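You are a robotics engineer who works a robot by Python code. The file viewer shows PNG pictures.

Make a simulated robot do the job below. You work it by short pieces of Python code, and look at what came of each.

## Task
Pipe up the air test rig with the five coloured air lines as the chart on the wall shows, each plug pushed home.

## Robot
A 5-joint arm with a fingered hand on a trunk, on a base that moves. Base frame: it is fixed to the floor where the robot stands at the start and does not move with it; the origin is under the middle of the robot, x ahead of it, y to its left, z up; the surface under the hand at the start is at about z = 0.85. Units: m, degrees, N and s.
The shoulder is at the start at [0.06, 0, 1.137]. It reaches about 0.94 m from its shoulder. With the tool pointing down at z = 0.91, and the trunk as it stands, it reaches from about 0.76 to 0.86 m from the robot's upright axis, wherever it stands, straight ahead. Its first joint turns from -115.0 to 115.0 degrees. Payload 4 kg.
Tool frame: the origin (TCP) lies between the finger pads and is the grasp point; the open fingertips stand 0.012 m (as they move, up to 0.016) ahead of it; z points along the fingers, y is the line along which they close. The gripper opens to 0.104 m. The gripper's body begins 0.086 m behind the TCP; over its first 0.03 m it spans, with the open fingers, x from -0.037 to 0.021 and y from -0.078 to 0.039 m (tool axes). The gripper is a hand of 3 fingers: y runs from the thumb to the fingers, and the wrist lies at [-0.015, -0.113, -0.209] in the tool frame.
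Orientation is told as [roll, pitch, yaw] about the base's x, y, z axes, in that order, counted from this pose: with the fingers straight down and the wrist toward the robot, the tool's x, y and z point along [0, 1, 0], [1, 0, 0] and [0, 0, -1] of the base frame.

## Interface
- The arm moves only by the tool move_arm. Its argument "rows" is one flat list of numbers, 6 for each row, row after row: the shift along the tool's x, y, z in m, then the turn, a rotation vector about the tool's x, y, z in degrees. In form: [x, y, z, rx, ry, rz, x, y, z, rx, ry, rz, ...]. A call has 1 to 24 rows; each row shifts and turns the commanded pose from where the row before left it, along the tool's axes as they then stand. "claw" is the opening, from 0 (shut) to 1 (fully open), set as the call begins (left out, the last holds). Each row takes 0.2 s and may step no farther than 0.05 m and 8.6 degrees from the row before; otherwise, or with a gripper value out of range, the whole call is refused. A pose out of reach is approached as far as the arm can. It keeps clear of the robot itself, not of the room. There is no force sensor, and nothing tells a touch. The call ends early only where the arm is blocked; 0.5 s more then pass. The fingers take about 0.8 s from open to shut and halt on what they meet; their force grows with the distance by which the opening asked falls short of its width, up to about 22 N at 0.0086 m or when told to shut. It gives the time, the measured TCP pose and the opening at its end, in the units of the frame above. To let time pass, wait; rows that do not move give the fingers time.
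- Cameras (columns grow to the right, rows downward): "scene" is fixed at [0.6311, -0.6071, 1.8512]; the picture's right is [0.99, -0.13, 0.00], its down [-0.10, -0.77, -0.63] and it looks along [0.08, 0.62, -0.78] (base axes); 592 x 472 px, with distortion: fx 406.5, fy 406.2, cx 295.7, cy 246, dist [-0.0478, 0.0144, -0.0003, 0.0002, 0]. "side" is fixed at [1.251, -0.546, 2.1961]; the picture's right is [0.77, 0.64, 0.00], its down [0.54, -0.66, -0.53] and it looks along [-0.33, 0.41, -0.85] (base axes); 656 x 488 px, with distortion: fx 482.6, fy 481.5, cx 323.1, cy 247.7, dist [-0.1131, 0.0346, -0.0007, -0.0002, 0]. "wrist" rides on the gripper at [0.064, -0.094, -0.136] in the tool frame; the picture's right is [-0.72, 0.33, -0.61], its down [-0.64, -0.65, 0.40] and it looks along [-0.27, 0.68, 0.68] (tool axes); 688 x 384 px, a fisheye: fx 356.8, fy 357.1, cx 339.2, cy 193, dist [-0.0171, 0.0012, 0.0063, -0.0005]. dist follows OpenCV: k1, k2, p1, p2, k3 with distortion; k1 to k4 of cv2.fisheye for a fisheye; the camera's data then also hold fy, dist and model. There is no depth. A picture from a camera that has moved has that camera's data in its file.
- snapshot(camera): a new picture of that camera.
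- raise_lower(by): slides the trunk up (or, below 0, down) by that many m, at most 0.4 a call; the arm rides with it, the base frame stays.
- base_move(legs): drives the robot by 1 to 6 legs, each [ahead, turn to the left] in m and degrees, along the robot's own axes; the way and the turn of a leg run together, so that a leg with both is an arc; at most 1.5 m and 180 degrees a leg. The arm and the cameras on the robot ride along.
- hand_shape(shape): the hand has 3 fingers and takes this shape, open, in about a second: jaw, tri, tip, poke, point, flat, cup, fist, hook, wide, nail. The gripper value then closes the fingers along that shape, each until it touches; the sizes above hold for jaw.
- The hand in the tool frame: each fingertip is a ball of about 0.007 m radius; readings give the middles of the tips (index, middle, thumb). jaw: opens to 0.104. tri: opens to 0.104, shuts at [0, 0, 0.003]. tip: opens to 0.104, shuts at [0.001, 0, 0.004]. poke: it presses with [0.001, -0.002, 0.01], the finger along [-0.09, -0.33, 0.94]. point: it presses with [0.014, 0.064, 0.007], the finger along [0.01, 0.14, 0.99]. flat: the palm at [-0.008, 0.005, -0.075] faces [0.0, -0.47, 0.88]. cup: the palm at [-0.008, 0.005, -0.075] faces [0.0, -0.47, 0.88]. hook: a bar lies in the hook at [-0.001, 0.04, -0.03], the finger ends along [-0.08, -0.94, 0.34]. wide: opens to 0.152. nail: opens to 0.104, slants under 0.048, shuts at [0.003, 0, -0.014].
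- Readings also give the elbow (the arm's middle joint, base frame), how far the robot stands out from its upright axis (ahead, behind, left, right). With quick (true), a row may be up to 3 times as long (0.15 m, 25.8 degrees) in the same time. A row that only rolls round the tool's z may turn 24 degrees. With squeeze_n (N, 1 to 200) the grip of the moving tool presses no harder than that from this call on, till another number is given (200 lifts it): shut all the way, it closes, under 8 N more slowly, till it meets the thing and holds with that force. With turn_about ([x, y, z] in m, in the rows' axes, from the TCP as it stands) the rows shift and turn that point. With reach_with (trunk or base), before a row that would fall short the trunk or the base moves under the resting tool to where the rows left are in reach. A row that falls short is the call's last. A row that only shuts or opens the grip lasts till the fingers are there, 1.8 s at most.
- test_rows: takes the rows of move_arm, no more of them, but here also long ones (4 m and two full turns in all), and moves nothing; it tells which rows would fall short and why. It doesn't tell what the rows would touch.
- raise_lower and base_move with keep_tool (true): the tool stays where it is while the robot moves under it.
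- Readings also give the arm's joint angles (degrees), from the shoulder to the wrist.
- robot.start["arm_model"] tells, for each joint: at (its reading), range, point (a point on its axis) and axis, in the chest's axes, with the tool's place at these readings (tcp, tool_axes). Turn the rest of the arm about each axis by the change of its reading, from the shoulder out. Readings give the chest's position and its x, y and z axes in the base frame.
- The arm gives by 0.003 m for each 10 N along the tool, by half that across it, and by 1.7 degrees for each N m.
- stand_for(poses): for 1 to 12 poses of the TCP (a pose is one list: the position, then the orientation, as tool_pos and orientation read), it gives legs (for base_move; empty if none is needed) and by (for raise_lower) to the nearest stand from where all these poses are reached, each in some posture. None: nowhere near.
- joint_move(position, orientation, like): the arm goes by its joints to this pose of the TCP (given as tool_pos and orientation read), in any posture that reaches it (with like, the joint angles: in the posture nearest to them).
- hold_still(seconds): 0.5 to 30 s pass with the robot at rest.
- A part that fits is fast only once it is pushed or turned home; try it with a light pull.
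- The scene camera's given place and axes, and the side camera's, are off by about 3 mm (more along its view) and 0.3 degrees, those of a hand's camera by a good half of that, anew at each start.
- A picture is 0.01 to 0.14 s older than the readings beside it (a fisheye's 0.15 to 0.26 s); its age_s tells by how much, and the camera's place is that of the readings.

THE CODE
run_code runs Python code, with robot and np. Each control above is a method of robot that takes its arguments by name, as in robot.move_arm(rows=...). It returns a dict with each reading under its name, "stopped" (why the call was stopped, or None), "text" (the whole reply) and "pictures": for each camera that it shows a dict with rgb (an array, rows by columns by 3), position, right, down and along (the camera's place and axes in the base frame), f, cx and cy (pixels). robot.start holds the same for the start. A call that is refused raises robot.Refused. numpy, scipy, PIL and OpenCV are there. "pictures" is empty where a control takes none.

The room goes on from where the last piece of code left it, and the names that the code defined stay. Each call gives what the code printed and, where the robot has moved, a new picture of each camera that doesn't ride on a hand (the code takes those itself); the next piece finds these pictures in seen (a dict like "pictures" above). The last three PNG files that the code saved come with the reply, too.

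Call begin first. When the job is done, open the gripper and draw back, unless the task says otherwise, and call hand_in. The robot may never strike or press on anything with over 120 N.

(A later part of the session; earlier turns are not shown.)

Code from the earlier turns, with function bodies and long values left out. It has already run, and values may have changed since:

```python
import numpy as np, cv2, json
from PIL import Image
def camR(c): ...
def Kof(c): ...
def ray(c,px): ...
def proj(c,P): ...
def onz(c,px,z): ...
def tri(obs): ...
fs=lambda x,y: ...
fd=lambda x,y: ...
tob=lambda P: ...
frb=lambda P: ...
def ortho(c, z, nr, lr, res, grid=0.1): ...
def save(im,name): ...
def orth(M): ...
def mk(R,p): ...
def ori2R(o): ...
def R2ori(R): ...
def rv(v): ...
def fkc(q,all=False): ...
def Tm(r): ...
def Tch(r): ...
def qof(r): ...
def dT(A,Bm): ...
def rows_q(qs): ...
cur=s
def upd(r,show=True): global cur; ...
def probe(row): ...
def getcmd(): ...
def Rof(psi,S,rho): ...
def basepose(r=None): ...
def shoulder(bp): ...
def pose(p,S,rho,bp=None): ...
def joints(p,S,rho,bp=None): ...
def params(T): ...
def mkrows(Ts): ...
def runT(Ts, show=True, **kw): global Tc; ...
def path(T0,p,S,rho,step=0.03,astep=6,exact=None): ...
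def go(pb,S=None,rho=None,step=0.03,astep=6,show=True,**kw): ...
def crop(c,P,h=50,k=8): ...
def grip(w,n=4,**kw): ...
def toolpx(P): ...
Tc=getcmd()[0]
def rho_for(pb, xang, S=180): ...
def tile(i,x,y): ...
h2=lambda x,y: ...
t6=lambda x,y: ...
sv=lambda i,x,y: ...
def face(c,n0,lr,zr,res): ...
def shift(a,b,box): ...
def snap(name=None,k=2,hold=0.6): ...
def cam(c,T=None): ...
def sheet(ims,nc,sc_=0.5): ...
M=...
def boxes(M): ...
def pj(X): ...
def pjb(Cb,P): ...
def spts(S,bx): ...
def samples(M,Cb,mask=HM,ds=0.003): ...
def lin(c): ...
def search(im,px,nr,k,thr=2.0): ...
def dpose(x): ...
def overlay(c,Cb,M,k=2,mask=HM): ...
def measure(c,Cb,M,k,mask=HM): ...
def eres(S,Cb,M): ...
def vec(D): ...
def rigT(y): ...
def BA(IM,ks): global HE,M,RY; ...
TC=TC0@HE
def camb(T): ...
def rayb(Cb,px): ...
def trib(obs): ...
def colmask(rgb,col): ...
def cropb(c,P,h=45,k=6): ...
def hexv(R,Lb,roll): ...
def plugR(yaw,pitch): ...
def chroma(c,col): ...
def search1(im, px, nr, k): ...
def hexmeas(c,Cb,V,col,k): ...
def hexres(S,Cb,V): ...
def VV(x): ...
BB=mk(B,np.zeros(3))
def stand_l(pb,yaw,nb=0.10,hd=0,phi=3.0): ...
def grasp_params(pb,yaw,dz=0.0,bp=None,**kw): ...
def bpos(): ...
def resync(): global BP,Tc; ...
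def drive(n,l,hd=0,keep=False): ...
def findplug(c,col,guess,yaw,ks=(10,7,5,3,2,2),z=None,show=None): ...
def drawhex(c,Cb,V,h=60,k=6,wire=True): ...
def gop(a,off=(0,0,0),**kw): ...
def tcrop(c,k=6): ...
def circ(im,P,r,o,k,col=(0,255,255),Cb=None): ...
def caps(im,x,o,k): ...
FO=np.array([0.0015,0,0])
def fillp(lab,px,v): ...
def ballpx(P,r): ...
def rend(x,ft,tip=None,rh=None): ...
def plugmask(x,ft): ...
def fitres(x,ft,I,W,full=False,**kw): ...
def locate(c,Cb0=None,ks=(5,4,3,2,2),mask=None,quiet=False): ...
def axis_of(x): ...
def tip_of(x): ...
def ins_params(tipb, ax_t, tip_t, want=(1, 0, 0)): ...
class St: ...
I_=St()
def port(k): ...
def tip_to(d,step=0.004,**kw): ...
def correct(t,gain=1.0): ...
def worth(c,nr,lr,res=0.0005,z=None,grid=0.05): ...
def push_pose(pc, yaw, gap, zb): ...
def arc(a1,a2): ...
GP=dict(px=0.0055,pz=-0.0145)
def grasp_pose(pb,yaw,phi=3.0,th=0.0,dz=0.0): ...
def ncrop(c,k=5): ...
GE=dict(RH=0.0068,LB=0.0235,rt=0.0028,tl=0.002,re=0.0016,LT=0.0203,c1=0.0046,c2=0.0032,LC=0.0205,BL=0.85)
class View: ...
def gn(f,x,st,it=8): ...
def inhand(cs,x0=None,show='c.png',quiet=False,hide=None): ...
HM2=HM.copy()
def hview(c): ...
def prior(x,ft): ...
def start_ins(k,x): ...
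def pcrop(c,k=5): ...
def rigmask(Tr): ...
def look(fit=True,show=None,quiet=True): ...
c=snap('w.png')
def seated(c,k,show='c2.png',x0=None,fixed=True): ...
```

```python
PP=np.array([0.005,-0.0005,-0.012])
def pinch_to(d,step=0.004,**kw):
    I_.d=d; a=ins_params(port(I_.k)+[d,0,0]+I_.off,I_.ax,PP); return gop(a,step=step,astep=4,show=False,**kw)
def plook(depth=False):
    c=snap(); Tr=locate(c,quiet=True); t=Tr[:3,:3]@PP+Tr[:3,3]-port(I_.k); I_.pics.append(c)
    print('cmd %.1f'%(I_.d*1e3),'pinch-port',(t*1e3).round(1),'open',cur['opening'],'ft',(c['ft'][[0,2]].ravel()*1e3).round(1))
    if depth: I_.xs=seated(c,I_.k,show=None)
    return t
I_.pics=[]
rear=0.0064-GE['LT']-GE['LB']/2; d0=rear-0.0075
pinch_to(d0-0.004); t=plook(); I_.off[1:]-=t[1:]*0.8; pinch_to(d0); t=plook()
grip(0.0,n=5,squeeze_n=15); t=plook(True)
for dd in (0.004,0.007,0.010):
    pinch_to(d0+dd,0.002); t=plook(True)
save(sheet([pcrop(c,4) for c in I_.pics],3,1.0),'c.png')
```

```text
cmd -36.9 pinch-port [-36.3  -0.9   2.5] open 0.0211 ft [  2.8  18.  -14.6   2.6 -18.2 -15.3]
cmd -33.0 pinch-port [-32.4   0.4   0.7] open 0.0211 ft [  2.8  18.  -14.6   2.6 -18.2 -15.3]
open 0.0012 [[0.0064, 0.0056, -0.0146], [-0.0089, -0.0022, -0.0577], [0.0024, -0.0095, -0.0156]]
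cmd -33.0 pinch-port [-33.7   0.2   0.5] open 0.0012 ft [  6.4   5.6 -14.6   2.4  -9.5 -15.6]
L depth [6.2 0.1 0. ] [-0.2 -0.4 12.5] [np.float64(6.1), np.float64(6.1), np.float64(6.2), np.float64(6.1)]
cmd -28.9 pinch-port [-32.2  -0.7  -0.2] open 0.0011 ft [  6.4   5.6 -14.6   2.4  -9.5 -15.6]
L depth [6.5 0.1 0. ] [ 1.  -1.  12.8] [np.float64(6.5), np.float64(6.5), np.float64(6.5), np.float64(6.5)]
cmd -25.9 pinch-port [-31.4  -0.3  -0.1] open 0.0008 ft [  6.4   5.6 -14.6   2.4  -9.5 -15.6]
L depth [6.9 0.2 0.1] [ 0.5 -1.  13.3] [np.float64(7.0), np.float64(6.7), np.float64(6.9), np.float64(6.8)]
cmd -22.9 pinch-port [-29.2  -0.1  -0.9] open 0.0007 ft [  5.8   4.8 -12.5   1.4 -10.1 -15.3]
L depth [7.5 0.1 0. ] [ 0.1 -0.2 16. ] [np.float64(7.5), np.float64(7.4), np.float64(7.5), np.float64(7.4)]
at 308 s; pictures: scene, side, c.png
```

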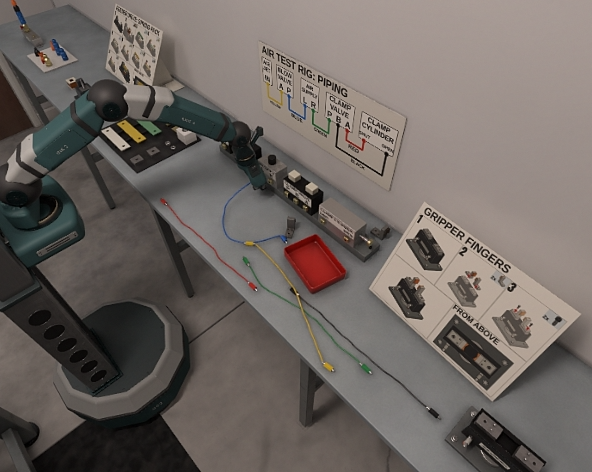

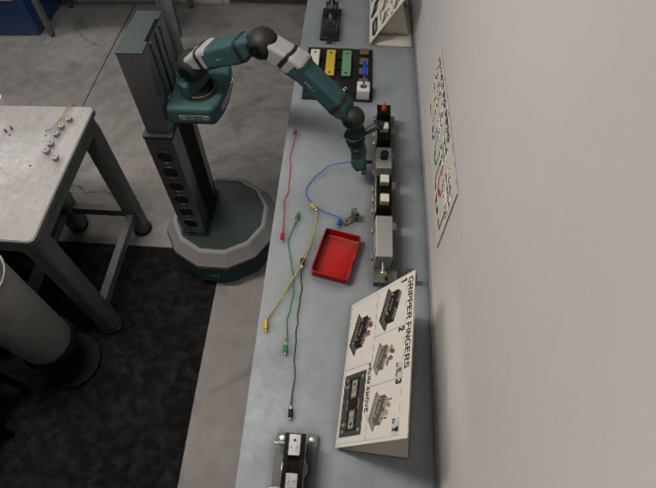

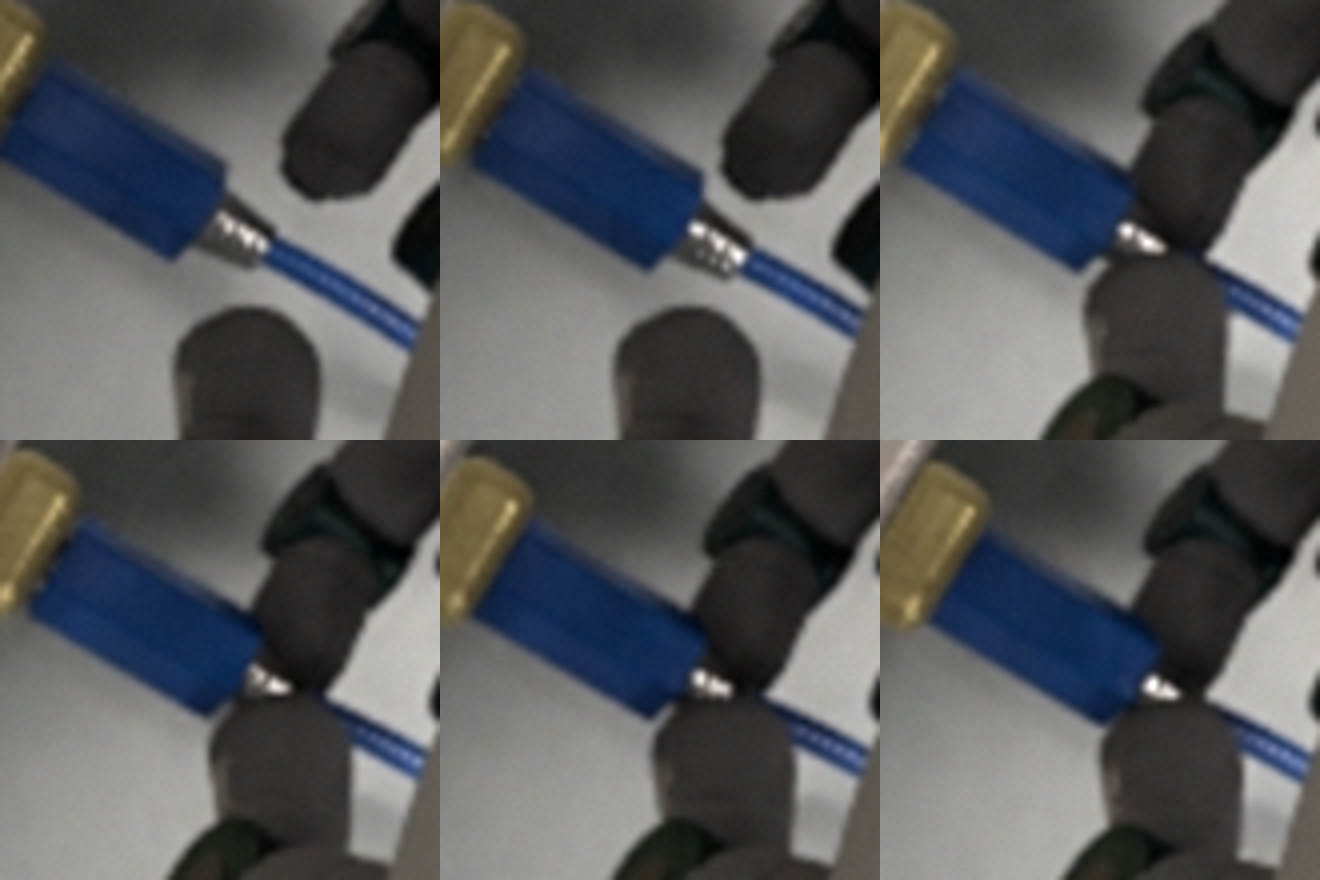

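```python
I_.pics=[]
for dd in (0.013,0.0155):
    pinch_to(d0+dd,0.002); t=plook(True)
pinch_to(d0+0.005,0.003); t=plook(True)
save(sheet([pcrop(c,5) for c in I_.pics],3,1.0),'c.png')
```

```text
cmd -20.0 pinch-port [-28.8   0.3  -1.2] open 0.001 ft [  4.9   4.7 -13.1   0.5 -10.1 -16.5]
L depth [7. 0. 0.] [-0.2 -1.3 14.8] [np.float64(7.0), np.float64(7.0), np.float64(7.0), np.float64(7.0)]
cmd -17.4 pinch-port [-28.6   0.3  -1. ] open 0.001 ft [  5.3   5.8 -13.3   0.5 -10.1 -16.5]
L depth [7.2 0.1 0.1] [-0.2 -1.3 14.5] [np.float64(7.2), np.float64(7.2), np.float64(7.2), np.float64(7.2)]
cmd -27.9 pinch-port [-29.9  -0.9  -1. ] open 0.0004 ft [  5.7   5.9 -12.7   0.7 -10.2 -15.6]
L depth [ 7.   0.2 -0. ] [ 1.9  0.1 15.4] [np.float64(6.9), np.float64(6.9), np.float64(6.9), np.float64(7.0)]
at 312 s; pictures: scene, side, c.png
```

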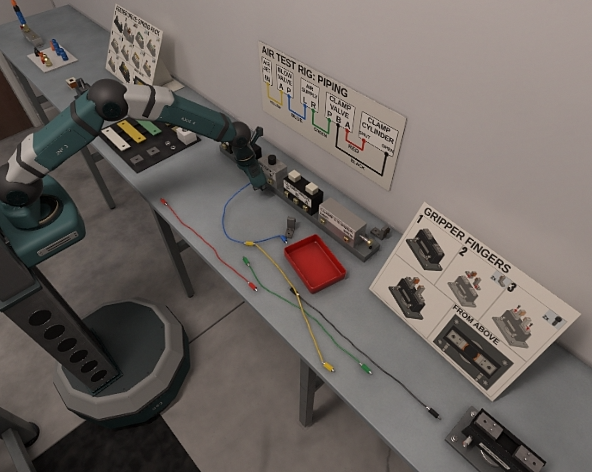

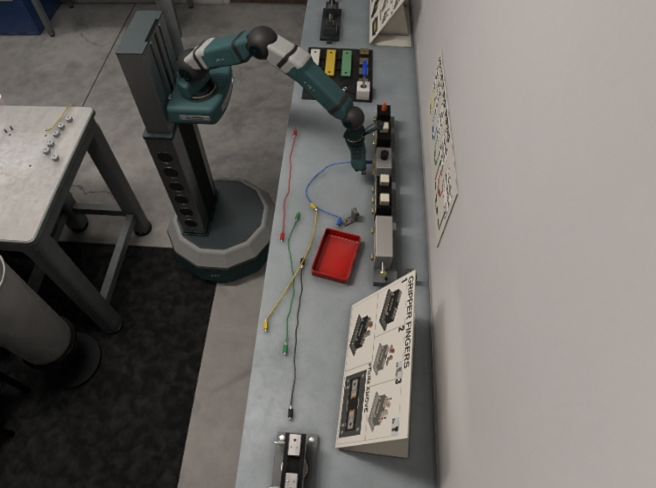

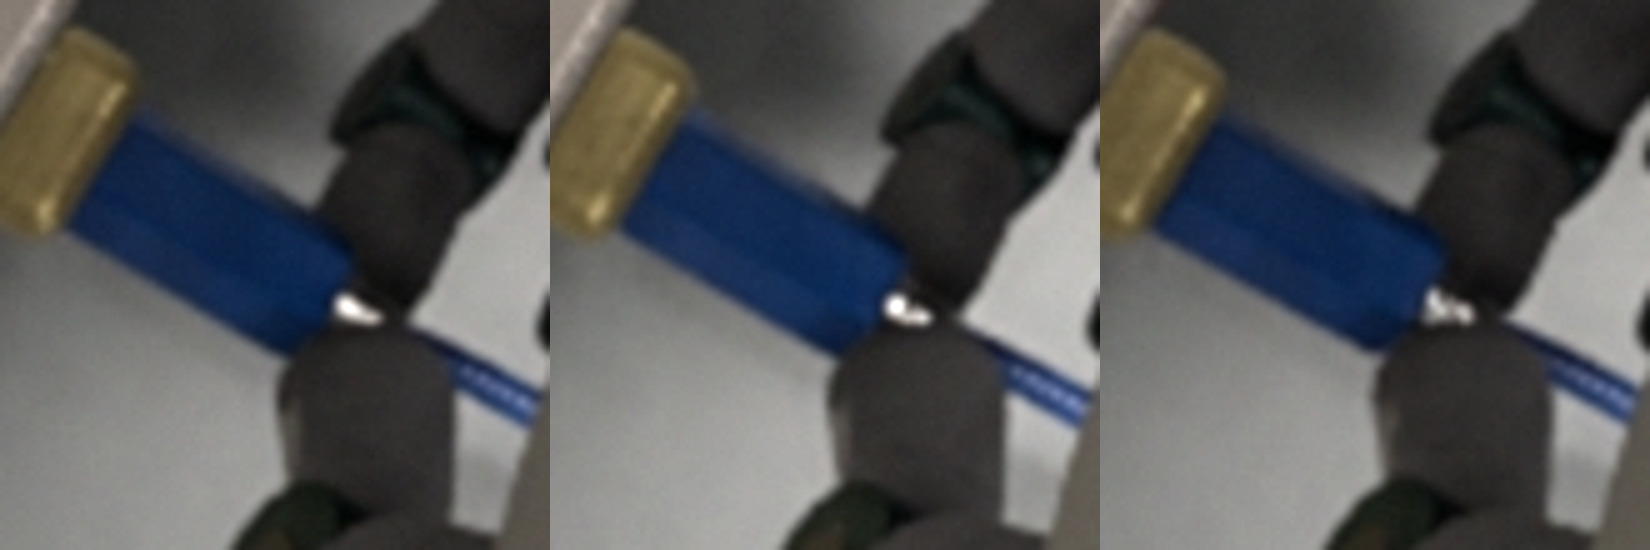

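```python
pinch_to(d0+0.002,0.003); grip(0.024); pinch_to(d0-0.004,0.003)
ims=[]
c=snap(); locate(c); seated(c,'L',show=None); ims.append(c)
p,S,rho=params(Tc); go(tob(p)+[-0.008,0.0,0.025],S,rho,step=0.01,show=False); c=snap(); locate(c); seated(c,'L',show=None); ims.append(c)
def portview(c,k,z=None,res=0.0001):
    n=np.arange(M['nP']+0.012,M['nP']-0.040,-res); l=np.arange(M[k]+0.02,M[k]-0.02,-res); ll,nn=np.meshgrid(l,n)
    px=pjb(c['Cb'],np.stack([nn,ll,np.full_like(nn,M['zP'] if z is None else z)],-1)).astype(np.float32)
    im=cv2.remap(np.ascontiguousarray(c['rgb']),px[...,0],px[...,1],cv2.INTER_CUBIC); im=np.clip(im*2.0,0,255).astype(np.uint8)
    for d in (0,0.024): im[int((0.012+d)/res),:60]=(0,255,0); im[int((0.012+d)/res),-60:]=(0,255,0)
    return im
print([(c['Cb'][:3,3]-port('L')).round(3) for c in ims])
save(np.hstack([portview(c,'L') for c in ims]),'c.png')
```

```text
open 0.0245 [[0.0016, 0.0198, -0.0141], [-0.0091, -0.0038, -0.0479], [0.002, -0.02, -0.0142]]
loc n 182 med 0.3 vs reading [ 0.724   0.6002 -0.9929] [ 0.09  0.03 -0.06]
L depth [ 7.6 -0.1  0.1] [ 1.4 -1.4 12.6] [np.float64(7.7), np.float64(7.7), np.float64(7.6), np.float64(7.7)]
loc n 222 med 0.24 vs reading [ 0.5295 -0.1506 -0.9734] [ 0.04 -0.16 -0.29]
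L depth [ 7.5 -0.1  0.1] [ 1.4 -1.1 15.2] [np.float64(7.5), np.float64(7.5), np.float64(7.6), np.float64(7.5)]
[array([ 0.004, -0.   ,  0.16 ]), array([-0.004,  0.001,  0.185])]
at 317 s; pictures: scene, side, c.png
```

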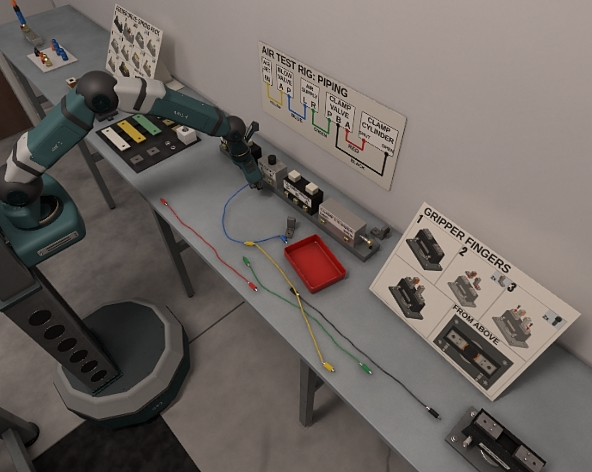

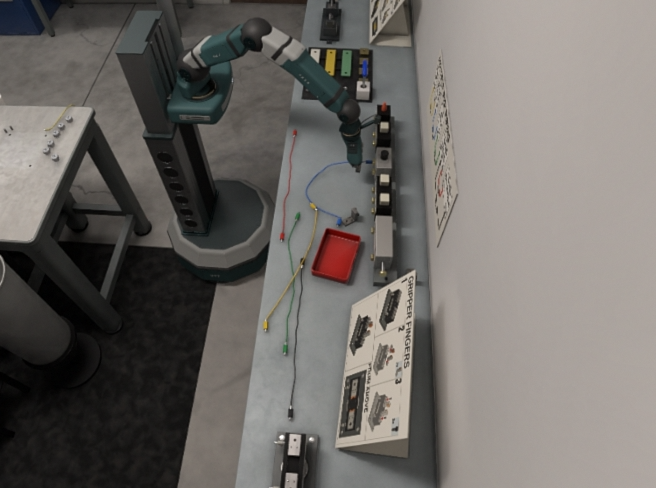

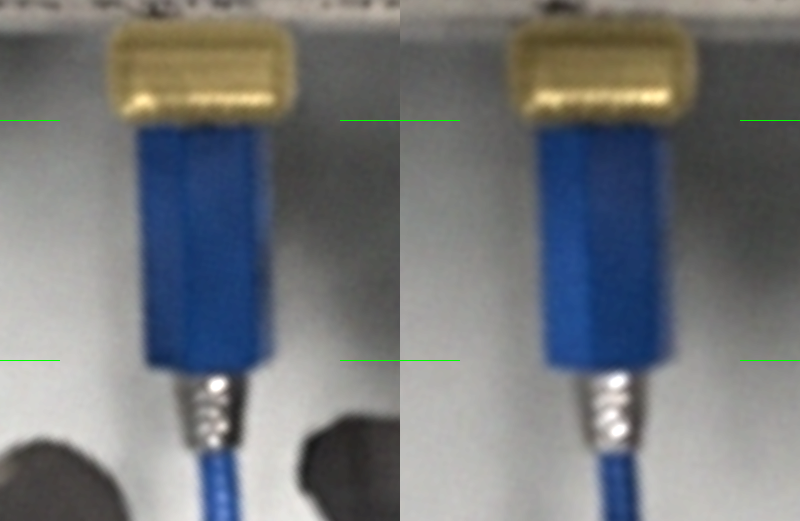

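```python
p,S,rho=params(Tc); go(tob(p)+[-0.03,0.0,0.06],S,rho,show=False)
def park():
    b=bpos(); p,S,rho=params(Tc); p=tob(p)
    if p[2]<1.0: go([min(p[0],0.72),p[1],1.02],S,rho,show=False)
    go([0.56,b[1],1.12],165,0,show=False)
park(); drive(0.10,-0.08)
def mosaic(cs,nr=(0.44,0.84),lr=(-0.75,0.35),res=0.0007,z=0.853):
    n=np.arange(nr[1],nr[0],-res); l=np.arange(lr[1],lr[0],-res); ll,nn=np.meshgrid(l,n); P=np.stack([nn,ll,np.full_like(nn,z)],-1)
    best=np.full(nn.shape,1e9); out=np.zeros(nn.shape+(3,),np.uint8); hm=cv2.dilate(HM2,np.ones((9,9),np.uint8))
    for c in cs:
        Cb=BB@c['Tm']@TC; px=pjb(Cb,P).astype(np.float32); d=np.linalg.norm(P-Cb[:3,3],axis=-1)
        bad=cv2.remap(hm,px[...,0],px[...,1],cv2.INTER_NEAREST,borderValue=1)>0; d[bad]=1e9; m=d<best
        out[m]=cv2.remap(np.ascontiguousarray(c['rgb']),px[...,0],px[...,1],cv2.INTER_CUBIC)[m]; best[m]=d[m]
    im=np.clip(out*1.35,0,255).astype(np.uint8)
    for g in np.arange(np.ceil(nr[0]/.05)*.05,nr[1],.05):
        y=int(round((nr[1]-g)/res)); im[y:y+1,::8]=(0,255,255); cv2.putText(im,'%.2f'%g,(2,y-2),0,0.45,(0,255,255),1)
    for g in np.arange(np.ceil(lr[0]/.05)*.05,lr[1],.05):
        x=int(round((lr[1]-g)/res)); im[::8,x:x+1]=(0,255,255); cv2.putText(im,'%.2f'%g,(x+2,12),0,0.45,(0,255,255),1)
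    return im
def survey(ls,n=0.56,z=1.02,**kw):
    cs=[]
    for l in ls:
        p=[n,l,z]; go(p,180,rho_for(p,0),step=0.04,astep=7,show=False); cs.append(snap())
    save(mosaic(cs,**kw),'m.png'); return cs
cs=survey([0.10,-0.05,-0.18,-0.32,-0.46])
```

```text
t 333.6 tcp(b) [ 0.5567 -0.0911  1.1221] ori [-0.1, 22.1, 32.0] q [  2.1   0.  115.2  49.7  -0.2] open 0.0245 base(b) [ 0.0897 -0.0802] -1.3 chz 1.1377
at 348 s; pictures: scene, side, m.png
```

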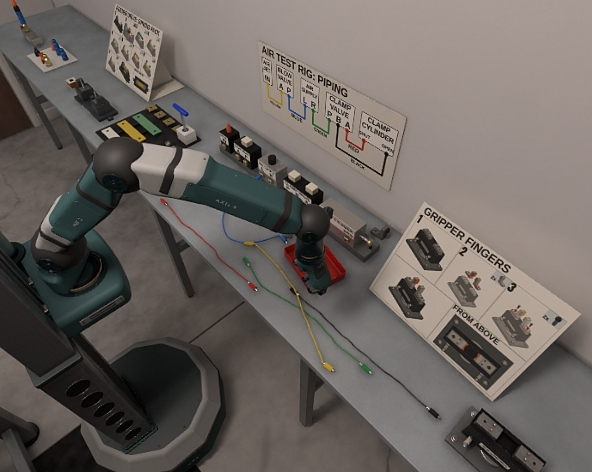

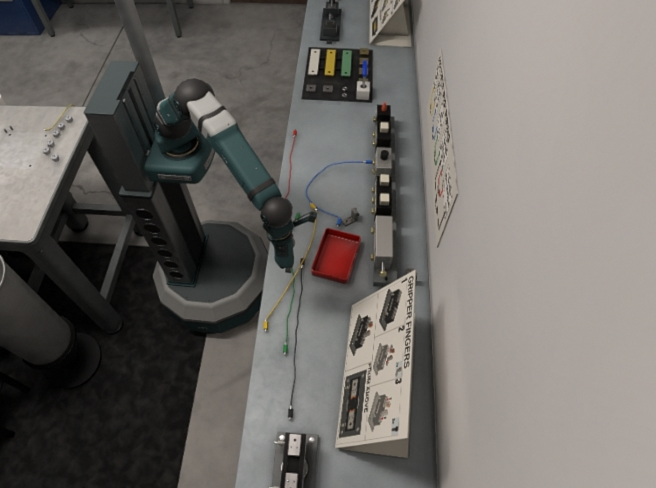

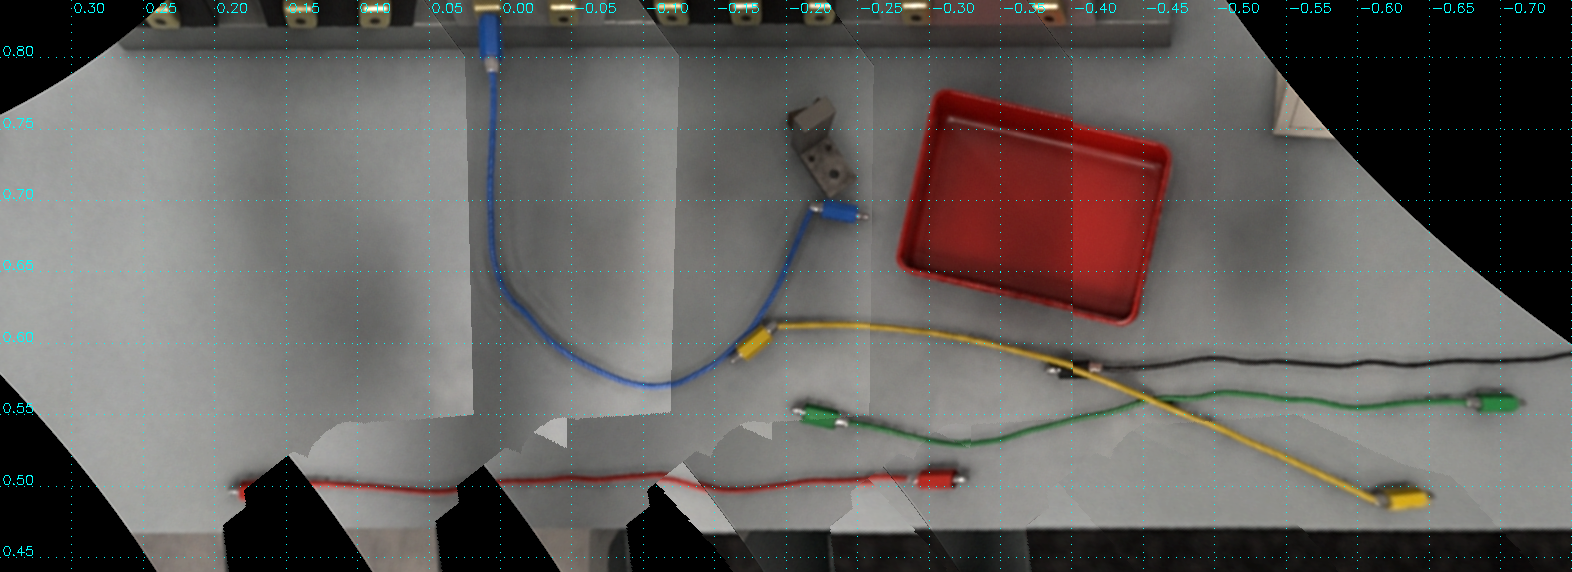

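```python
ZT=0.852; ZP=0.8555
def xdir(yaw): return np.array([np.cos(np.radians(yaw)),np.sin(np.radians(yaw)),0])
def pick(pb,yw,col=None,w=0.026,px=0.009,lift=0.016,sq=12,dzc=-0.005,stop_before=False):
    GP['px']=px; a,phi=grasp_params(pb,yw); print('phi',round(phi,1),'joints',joints(*a))
    p,S,rho=params(Tc); p=tob(p); zt=max(p[2],0.95)
    if p[2]<0.95: go([p[0],p[1],zt],S,rho,show=False)
    h=tob(a[0]); go([h[0],h[1],min(zt,0.97)],a[1],a[2],show=False,claw=w/0.104,squeeze_n=200)
    if col:
        gop(a,-xdir(yw)*0.014+[0,0,0.024],show=False); c=snap(); pb,yw=findplug(c,col,pb,yw,show='c2.png'); a,phi=grasp_params(pb,yw); print('phi',round(phi,1))
    gop(a,[0,0,0.022],show=False); gop(a,[0,0,0.010],step=0.006,show=False); c=snap(); off=tob(Tc[:3,3]-c['Tm'][:3,3]); print('off',off); off[2]=np.clip(off[2],-0.002,0.001)*0.5; off[:2]*=0.7
    G_.a=a; G_.off=off; G_.pb=pb; G_.yw=yw; G_.pics=[c]; G_.dzc=dzc
    if not stop_before: pick2(lift,sq)
def pick2(lift=0.016,sq=12):
    a,off=G_.a,G_.off
    gop(a,off+[0,0,G_.dzc],step=0.004,show=False); c=snap(); G_.pics.append(c); print('ball z',(BB@c['Tm']@np.c_[c['ft'],np.ones(3)].T)[2,[0,2]])
    grip(0.0,n=5,squeeze_n=5)
    gop(a,off+[0,0,lift],step=0.008,show=False); grip(0.0,n=3,squeeze_n=sq); G_.pics.append(snap())
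    save(sheet([ncrop(c) for c in G_.pics],3,1.0),'c.png')
G_=St()
pick([0.5715,-0.105],90,w=0.018,px=0.005,lift=0.012,sq=6)
```

```text
phi -4.1 joints (array([  4.1576,  33.9244, 137.5423, -28.6636,  -6.8396]), np.float64(0.3207339636796678))
off [ 0.0012  0.0006 -0.0001]
ball z [0.8571 0.858 ]
open 0.0055 [[0.0038, 0.0036, -0.015], [-0.0089, -0.0041, -0.0467], [0.003, -0.0129, -0.0158]]
open 0.0002 [[0.0052, 0.0028, -0.015], [-0.0085, -0.0033, -0.0577], [0.0037, -0.0096, -0.0154]]
at 362 s; pictures: scene, side, c.png
```

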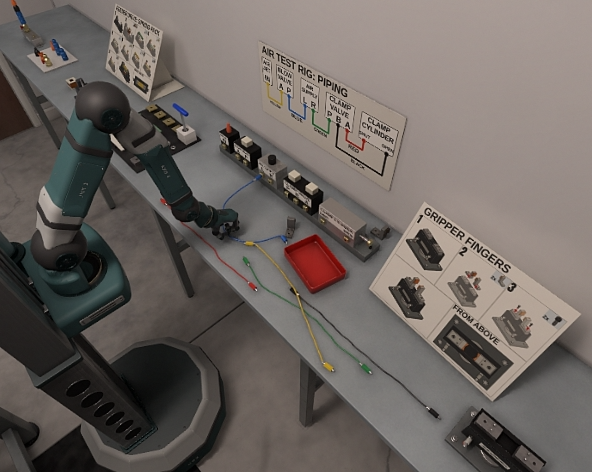

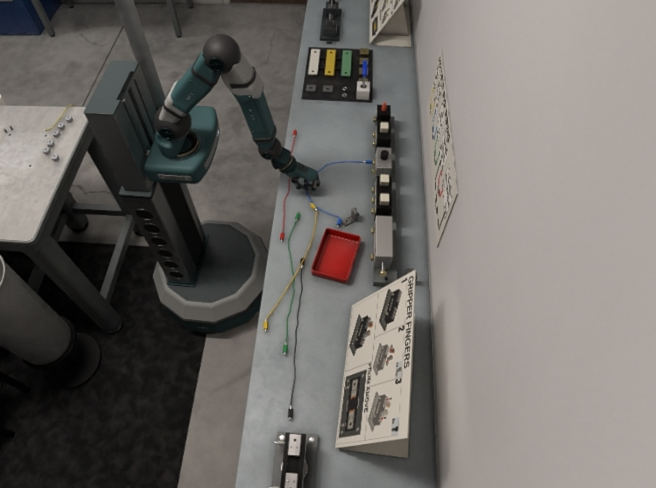

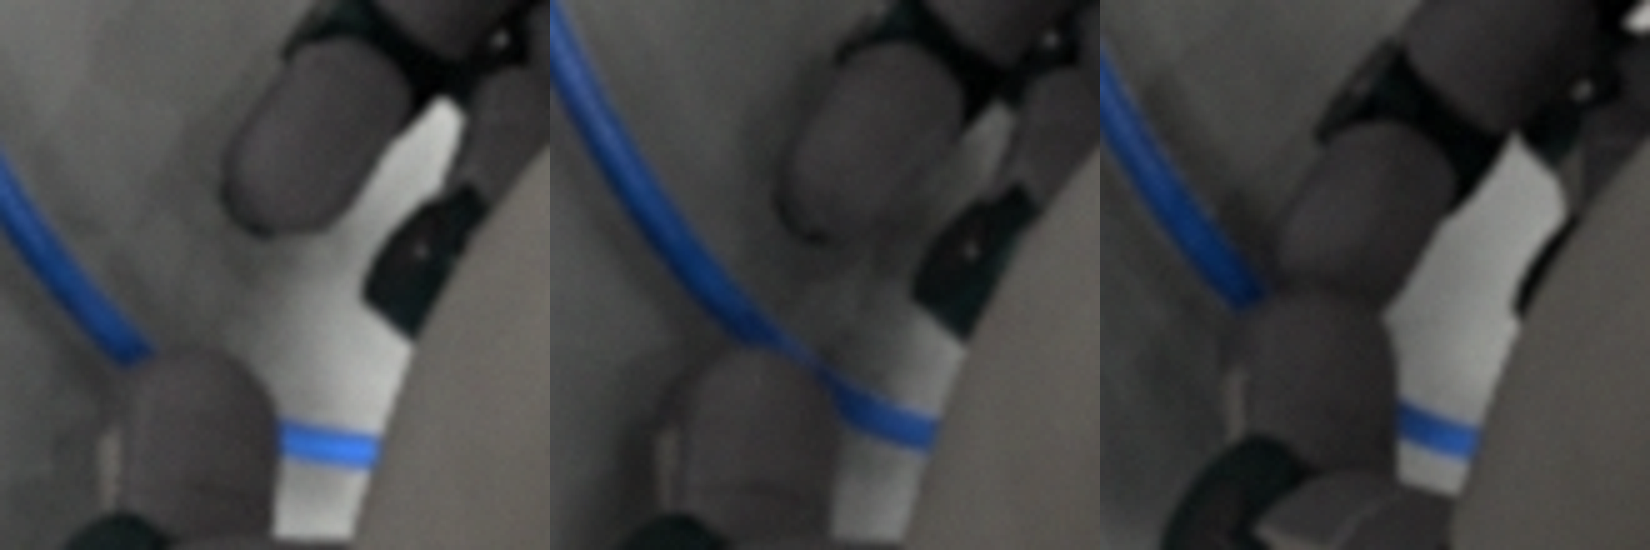

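```python
def place(pb,yw,w=0.026,dz=0.002,up=0.05,via=0.014):
    a,phi=grasp_params(pb,yw); print('place phi',round(phi,1)); gop(a,[0,0,via],step=0.012,astep=4,show=False); gop(a,[0,0,dz],step=0.005,show=False); grip(w); gop(a,[0,0,up],step=0.015,show=False)
place([0.607,-0.035],92,w=0.02)
cs=survey([-0.02,-0.14,-0.26],lr=(-0.5,0.2),res=0.0005)
```

```text
place phi 0.9
open 0.0212 [[0.0023, 0.0179, -0.0133], [-0.0083, -0.0039, -0.0466], [0.0028, -0.0177, -0.0151]]
at 376 s; pictures: scene, side, m.png
```

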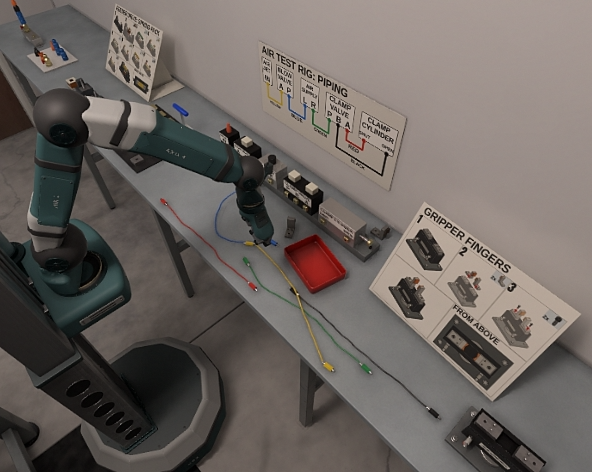

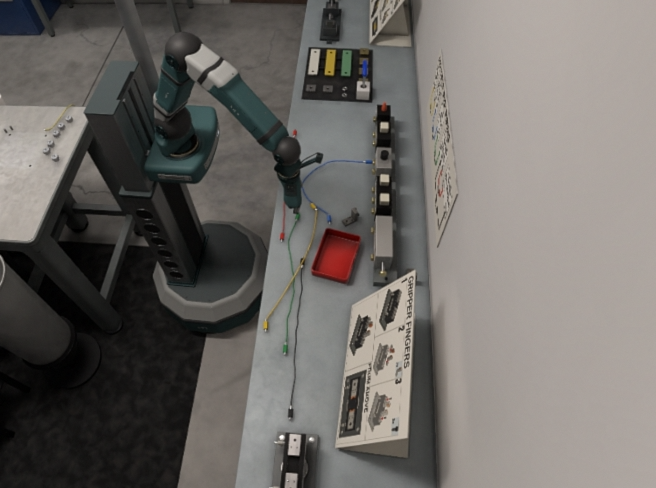

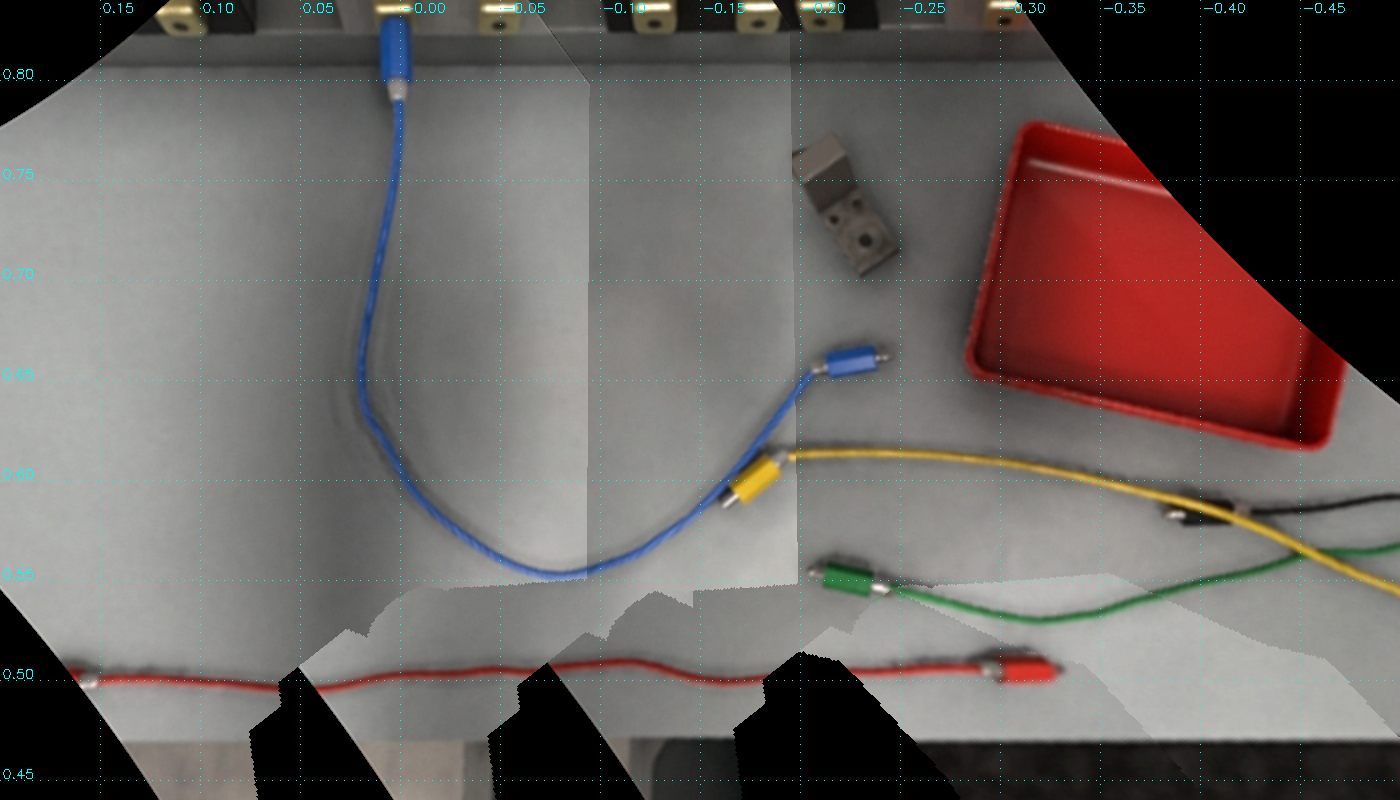

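```python
print(grasp_params([0.6115,-0.252],86))
pick([0.6115,-0.252],80,w=0.016,px=0.005,lift=0.016,sq=8)
```

```text
((array([0.6487, 0.1418, 0.8461]), np.float64(140.93107589144165), np.float64(-21.832305651213208)), -13.555448558993886)
phi -9.0 joints (array([ 20.4319,  38.2686, 124.7141, -20.9096, -14.7499]), np.float64(0.3879224328181023))
off [-0.0012  0.     -0.0001]
ball z [0.8592 0.8601]
open 0.0035 [[0.0042, 0.0054, -0.0156], [-0.0081, -0.0042, -0.0508], [0.0013, -0.0094, -0.0154]]
open 0.0 [[0.0034, 0.0044, -0.0138], [-0.0077, -0.0031, -0.0533], [0.0012, -0.0094, -0.0152]]
at 390 s; pictures: scene, side, c.png
```

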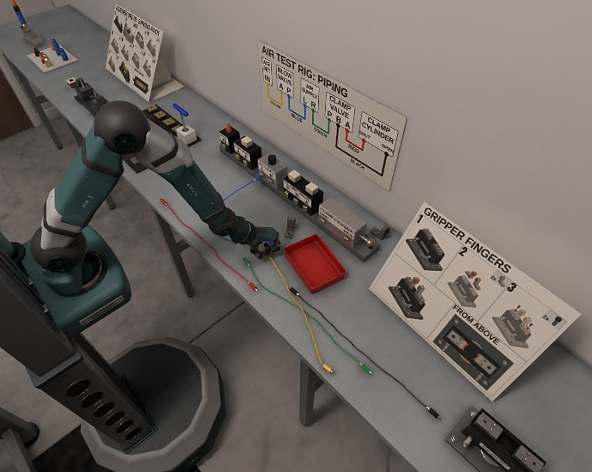

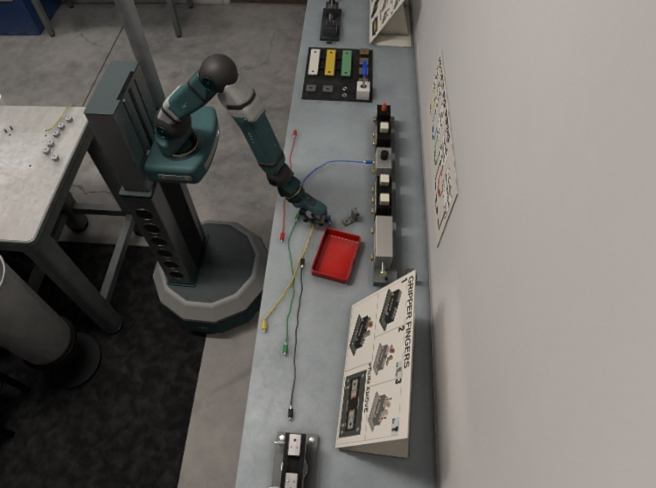

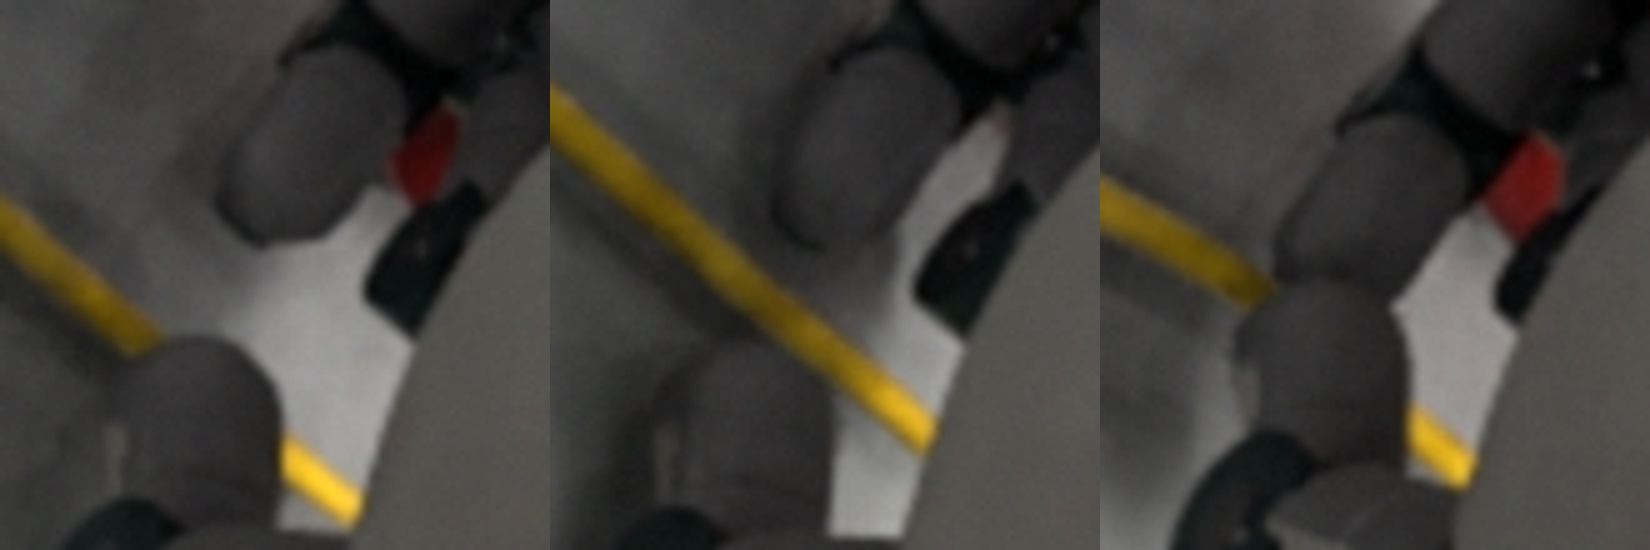

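```python
a,phi=grasp_params([0.62,-0.225],78); gop(a,[0,0,0.06],step=0.015,show=False)
a,phi=grasp_params([0.62,-0.21],78); gop(a,[0,0,0.20],step=0.02,show=False); c=snap('w.png')
def fixed(box=(200,130,400,400),box2=(240,110,400,380),k=3):
    a=robot.snapshot(camera='scene')['pictures']['scene']['rgb']; b=robot.snapshot(camera='side')['pictures']['side']['rgb']
    f=lambda im,bx:np.array(Image.fromarray(im).crop(bx).resize(((bx[2]-bx[0])*k,(bx[3]-bx[1])*k),Image.LANCZOS))
    save(np.hstack([f(a,box),f(b,box2)]),'f.png')
fixed()
```

```text
at 395 s; pictures: scene, side, w.png, f.png
```

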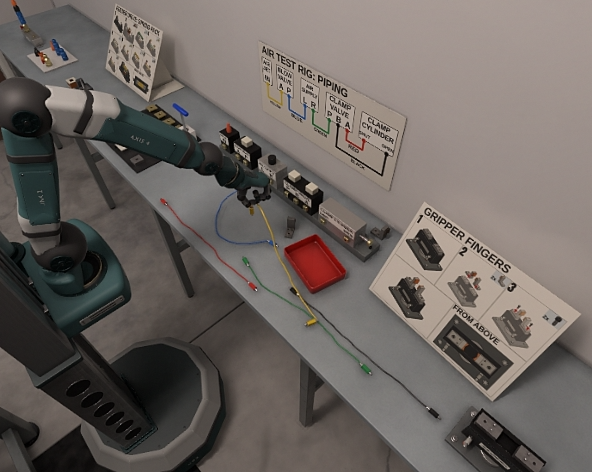

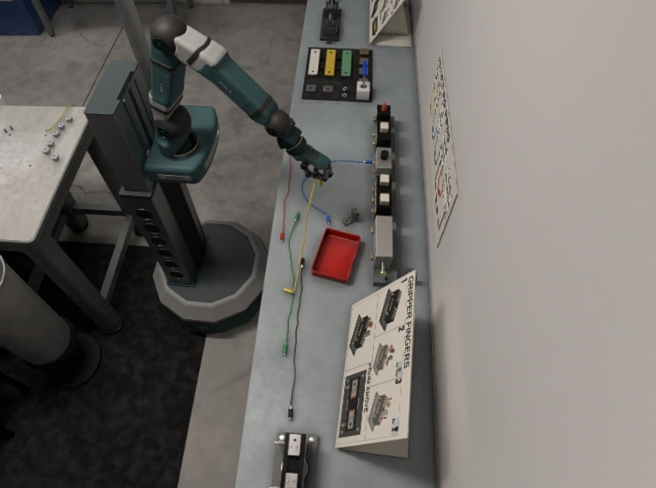

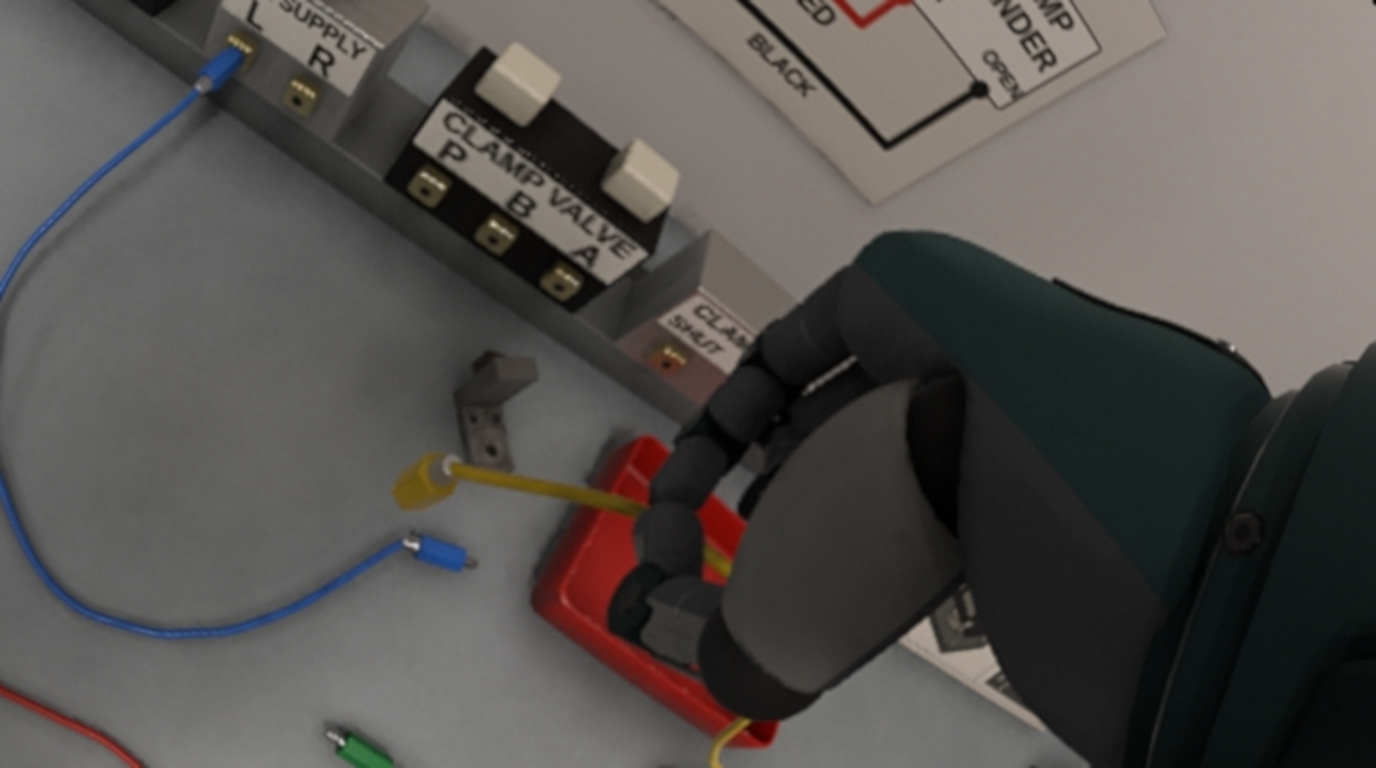

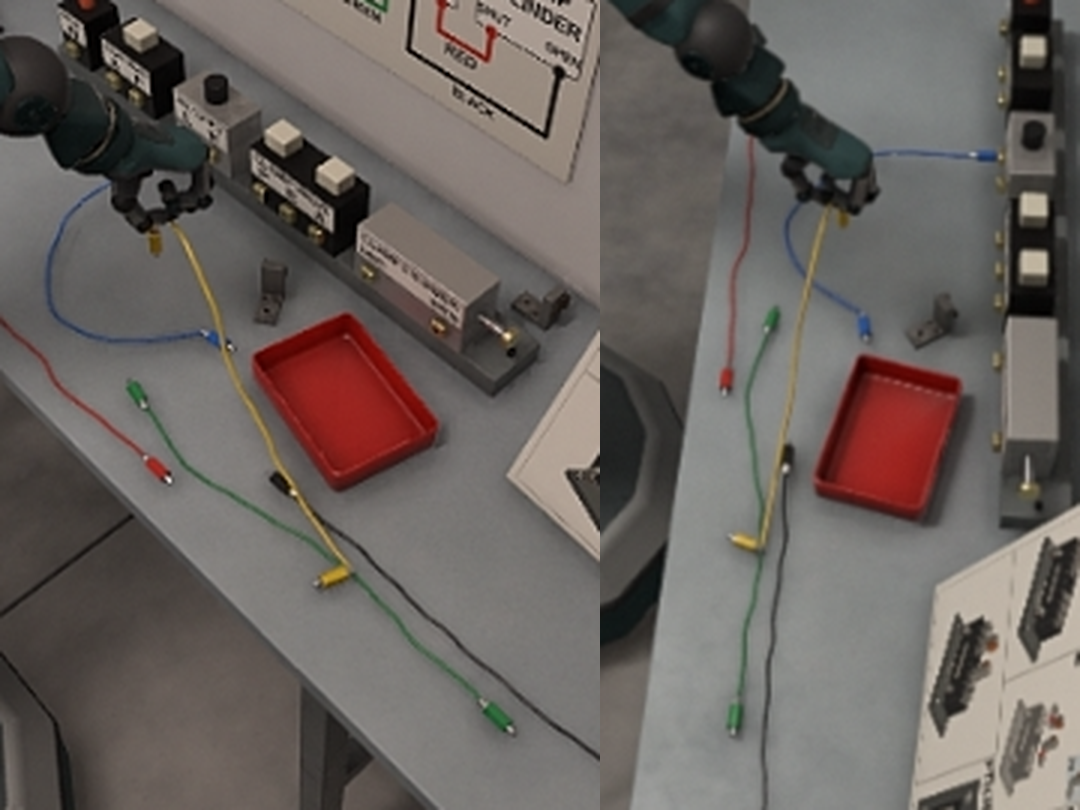

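```python
a,phi=grasp_params([0.63,-0.24],76); gop(a,[0,0,0.32],step=0.02,show=False)
gop(a,[0,0,0.42],step=0.02,show=False)
a,phi=grasp_params([0.64,-0.02],95); gop(a,[0,0,0.42],step=0.02,astep=3,show=False); robot.hold_still(seconds=2); fixed((170,60,370,330),(240,60,400,330))
```

```text
at 404 s; pictures: scene, side, f.png
```

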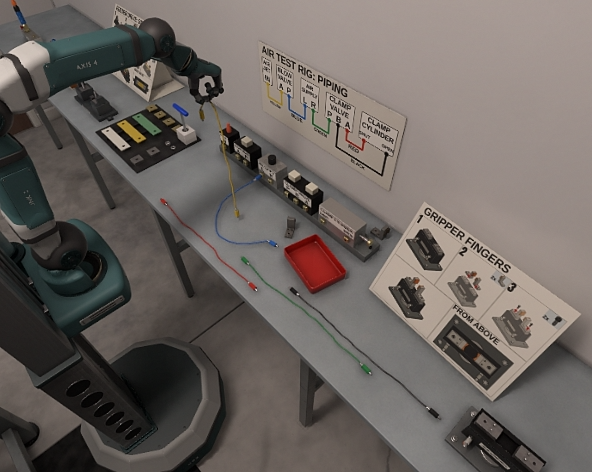

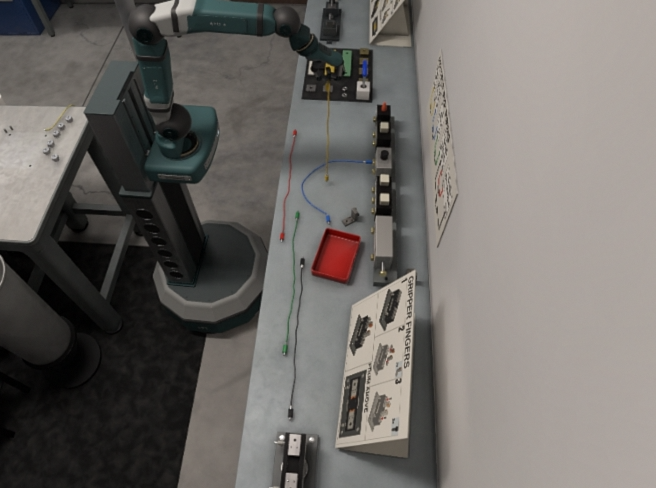

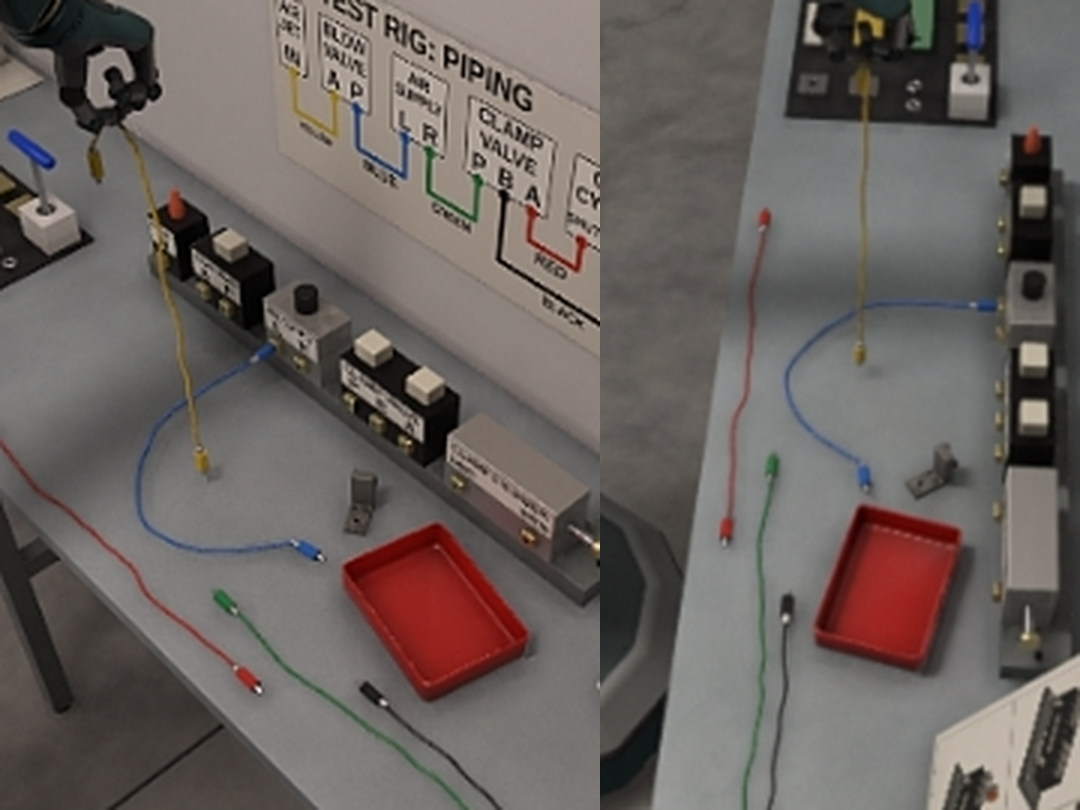

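```python
a,phi=grasp_params([0.685,-0.04],100); gop(a,[0,0,0.425],step=0.015,astep=3,show=False); robot.hold_still(seconds=1)
o=np.array([0.69,-0.105]); u=xdir(110)[:2]
for h,d in ((0.395,0.09),(0.35,0.15),(0.30,0.22),(0.22,0.30),(0.14,0.355),(0.065,0.385)):
    a,phi=grasp_params(o+u*d,110); gop(a,[0,0,h],step=0.02,astep=4,show=False)
c=snap('w.png'); fixed((130,100,330,370),(240,60,400,330))
```

```text
at 419 s; pictures: scene, side, w.png, f.png
```

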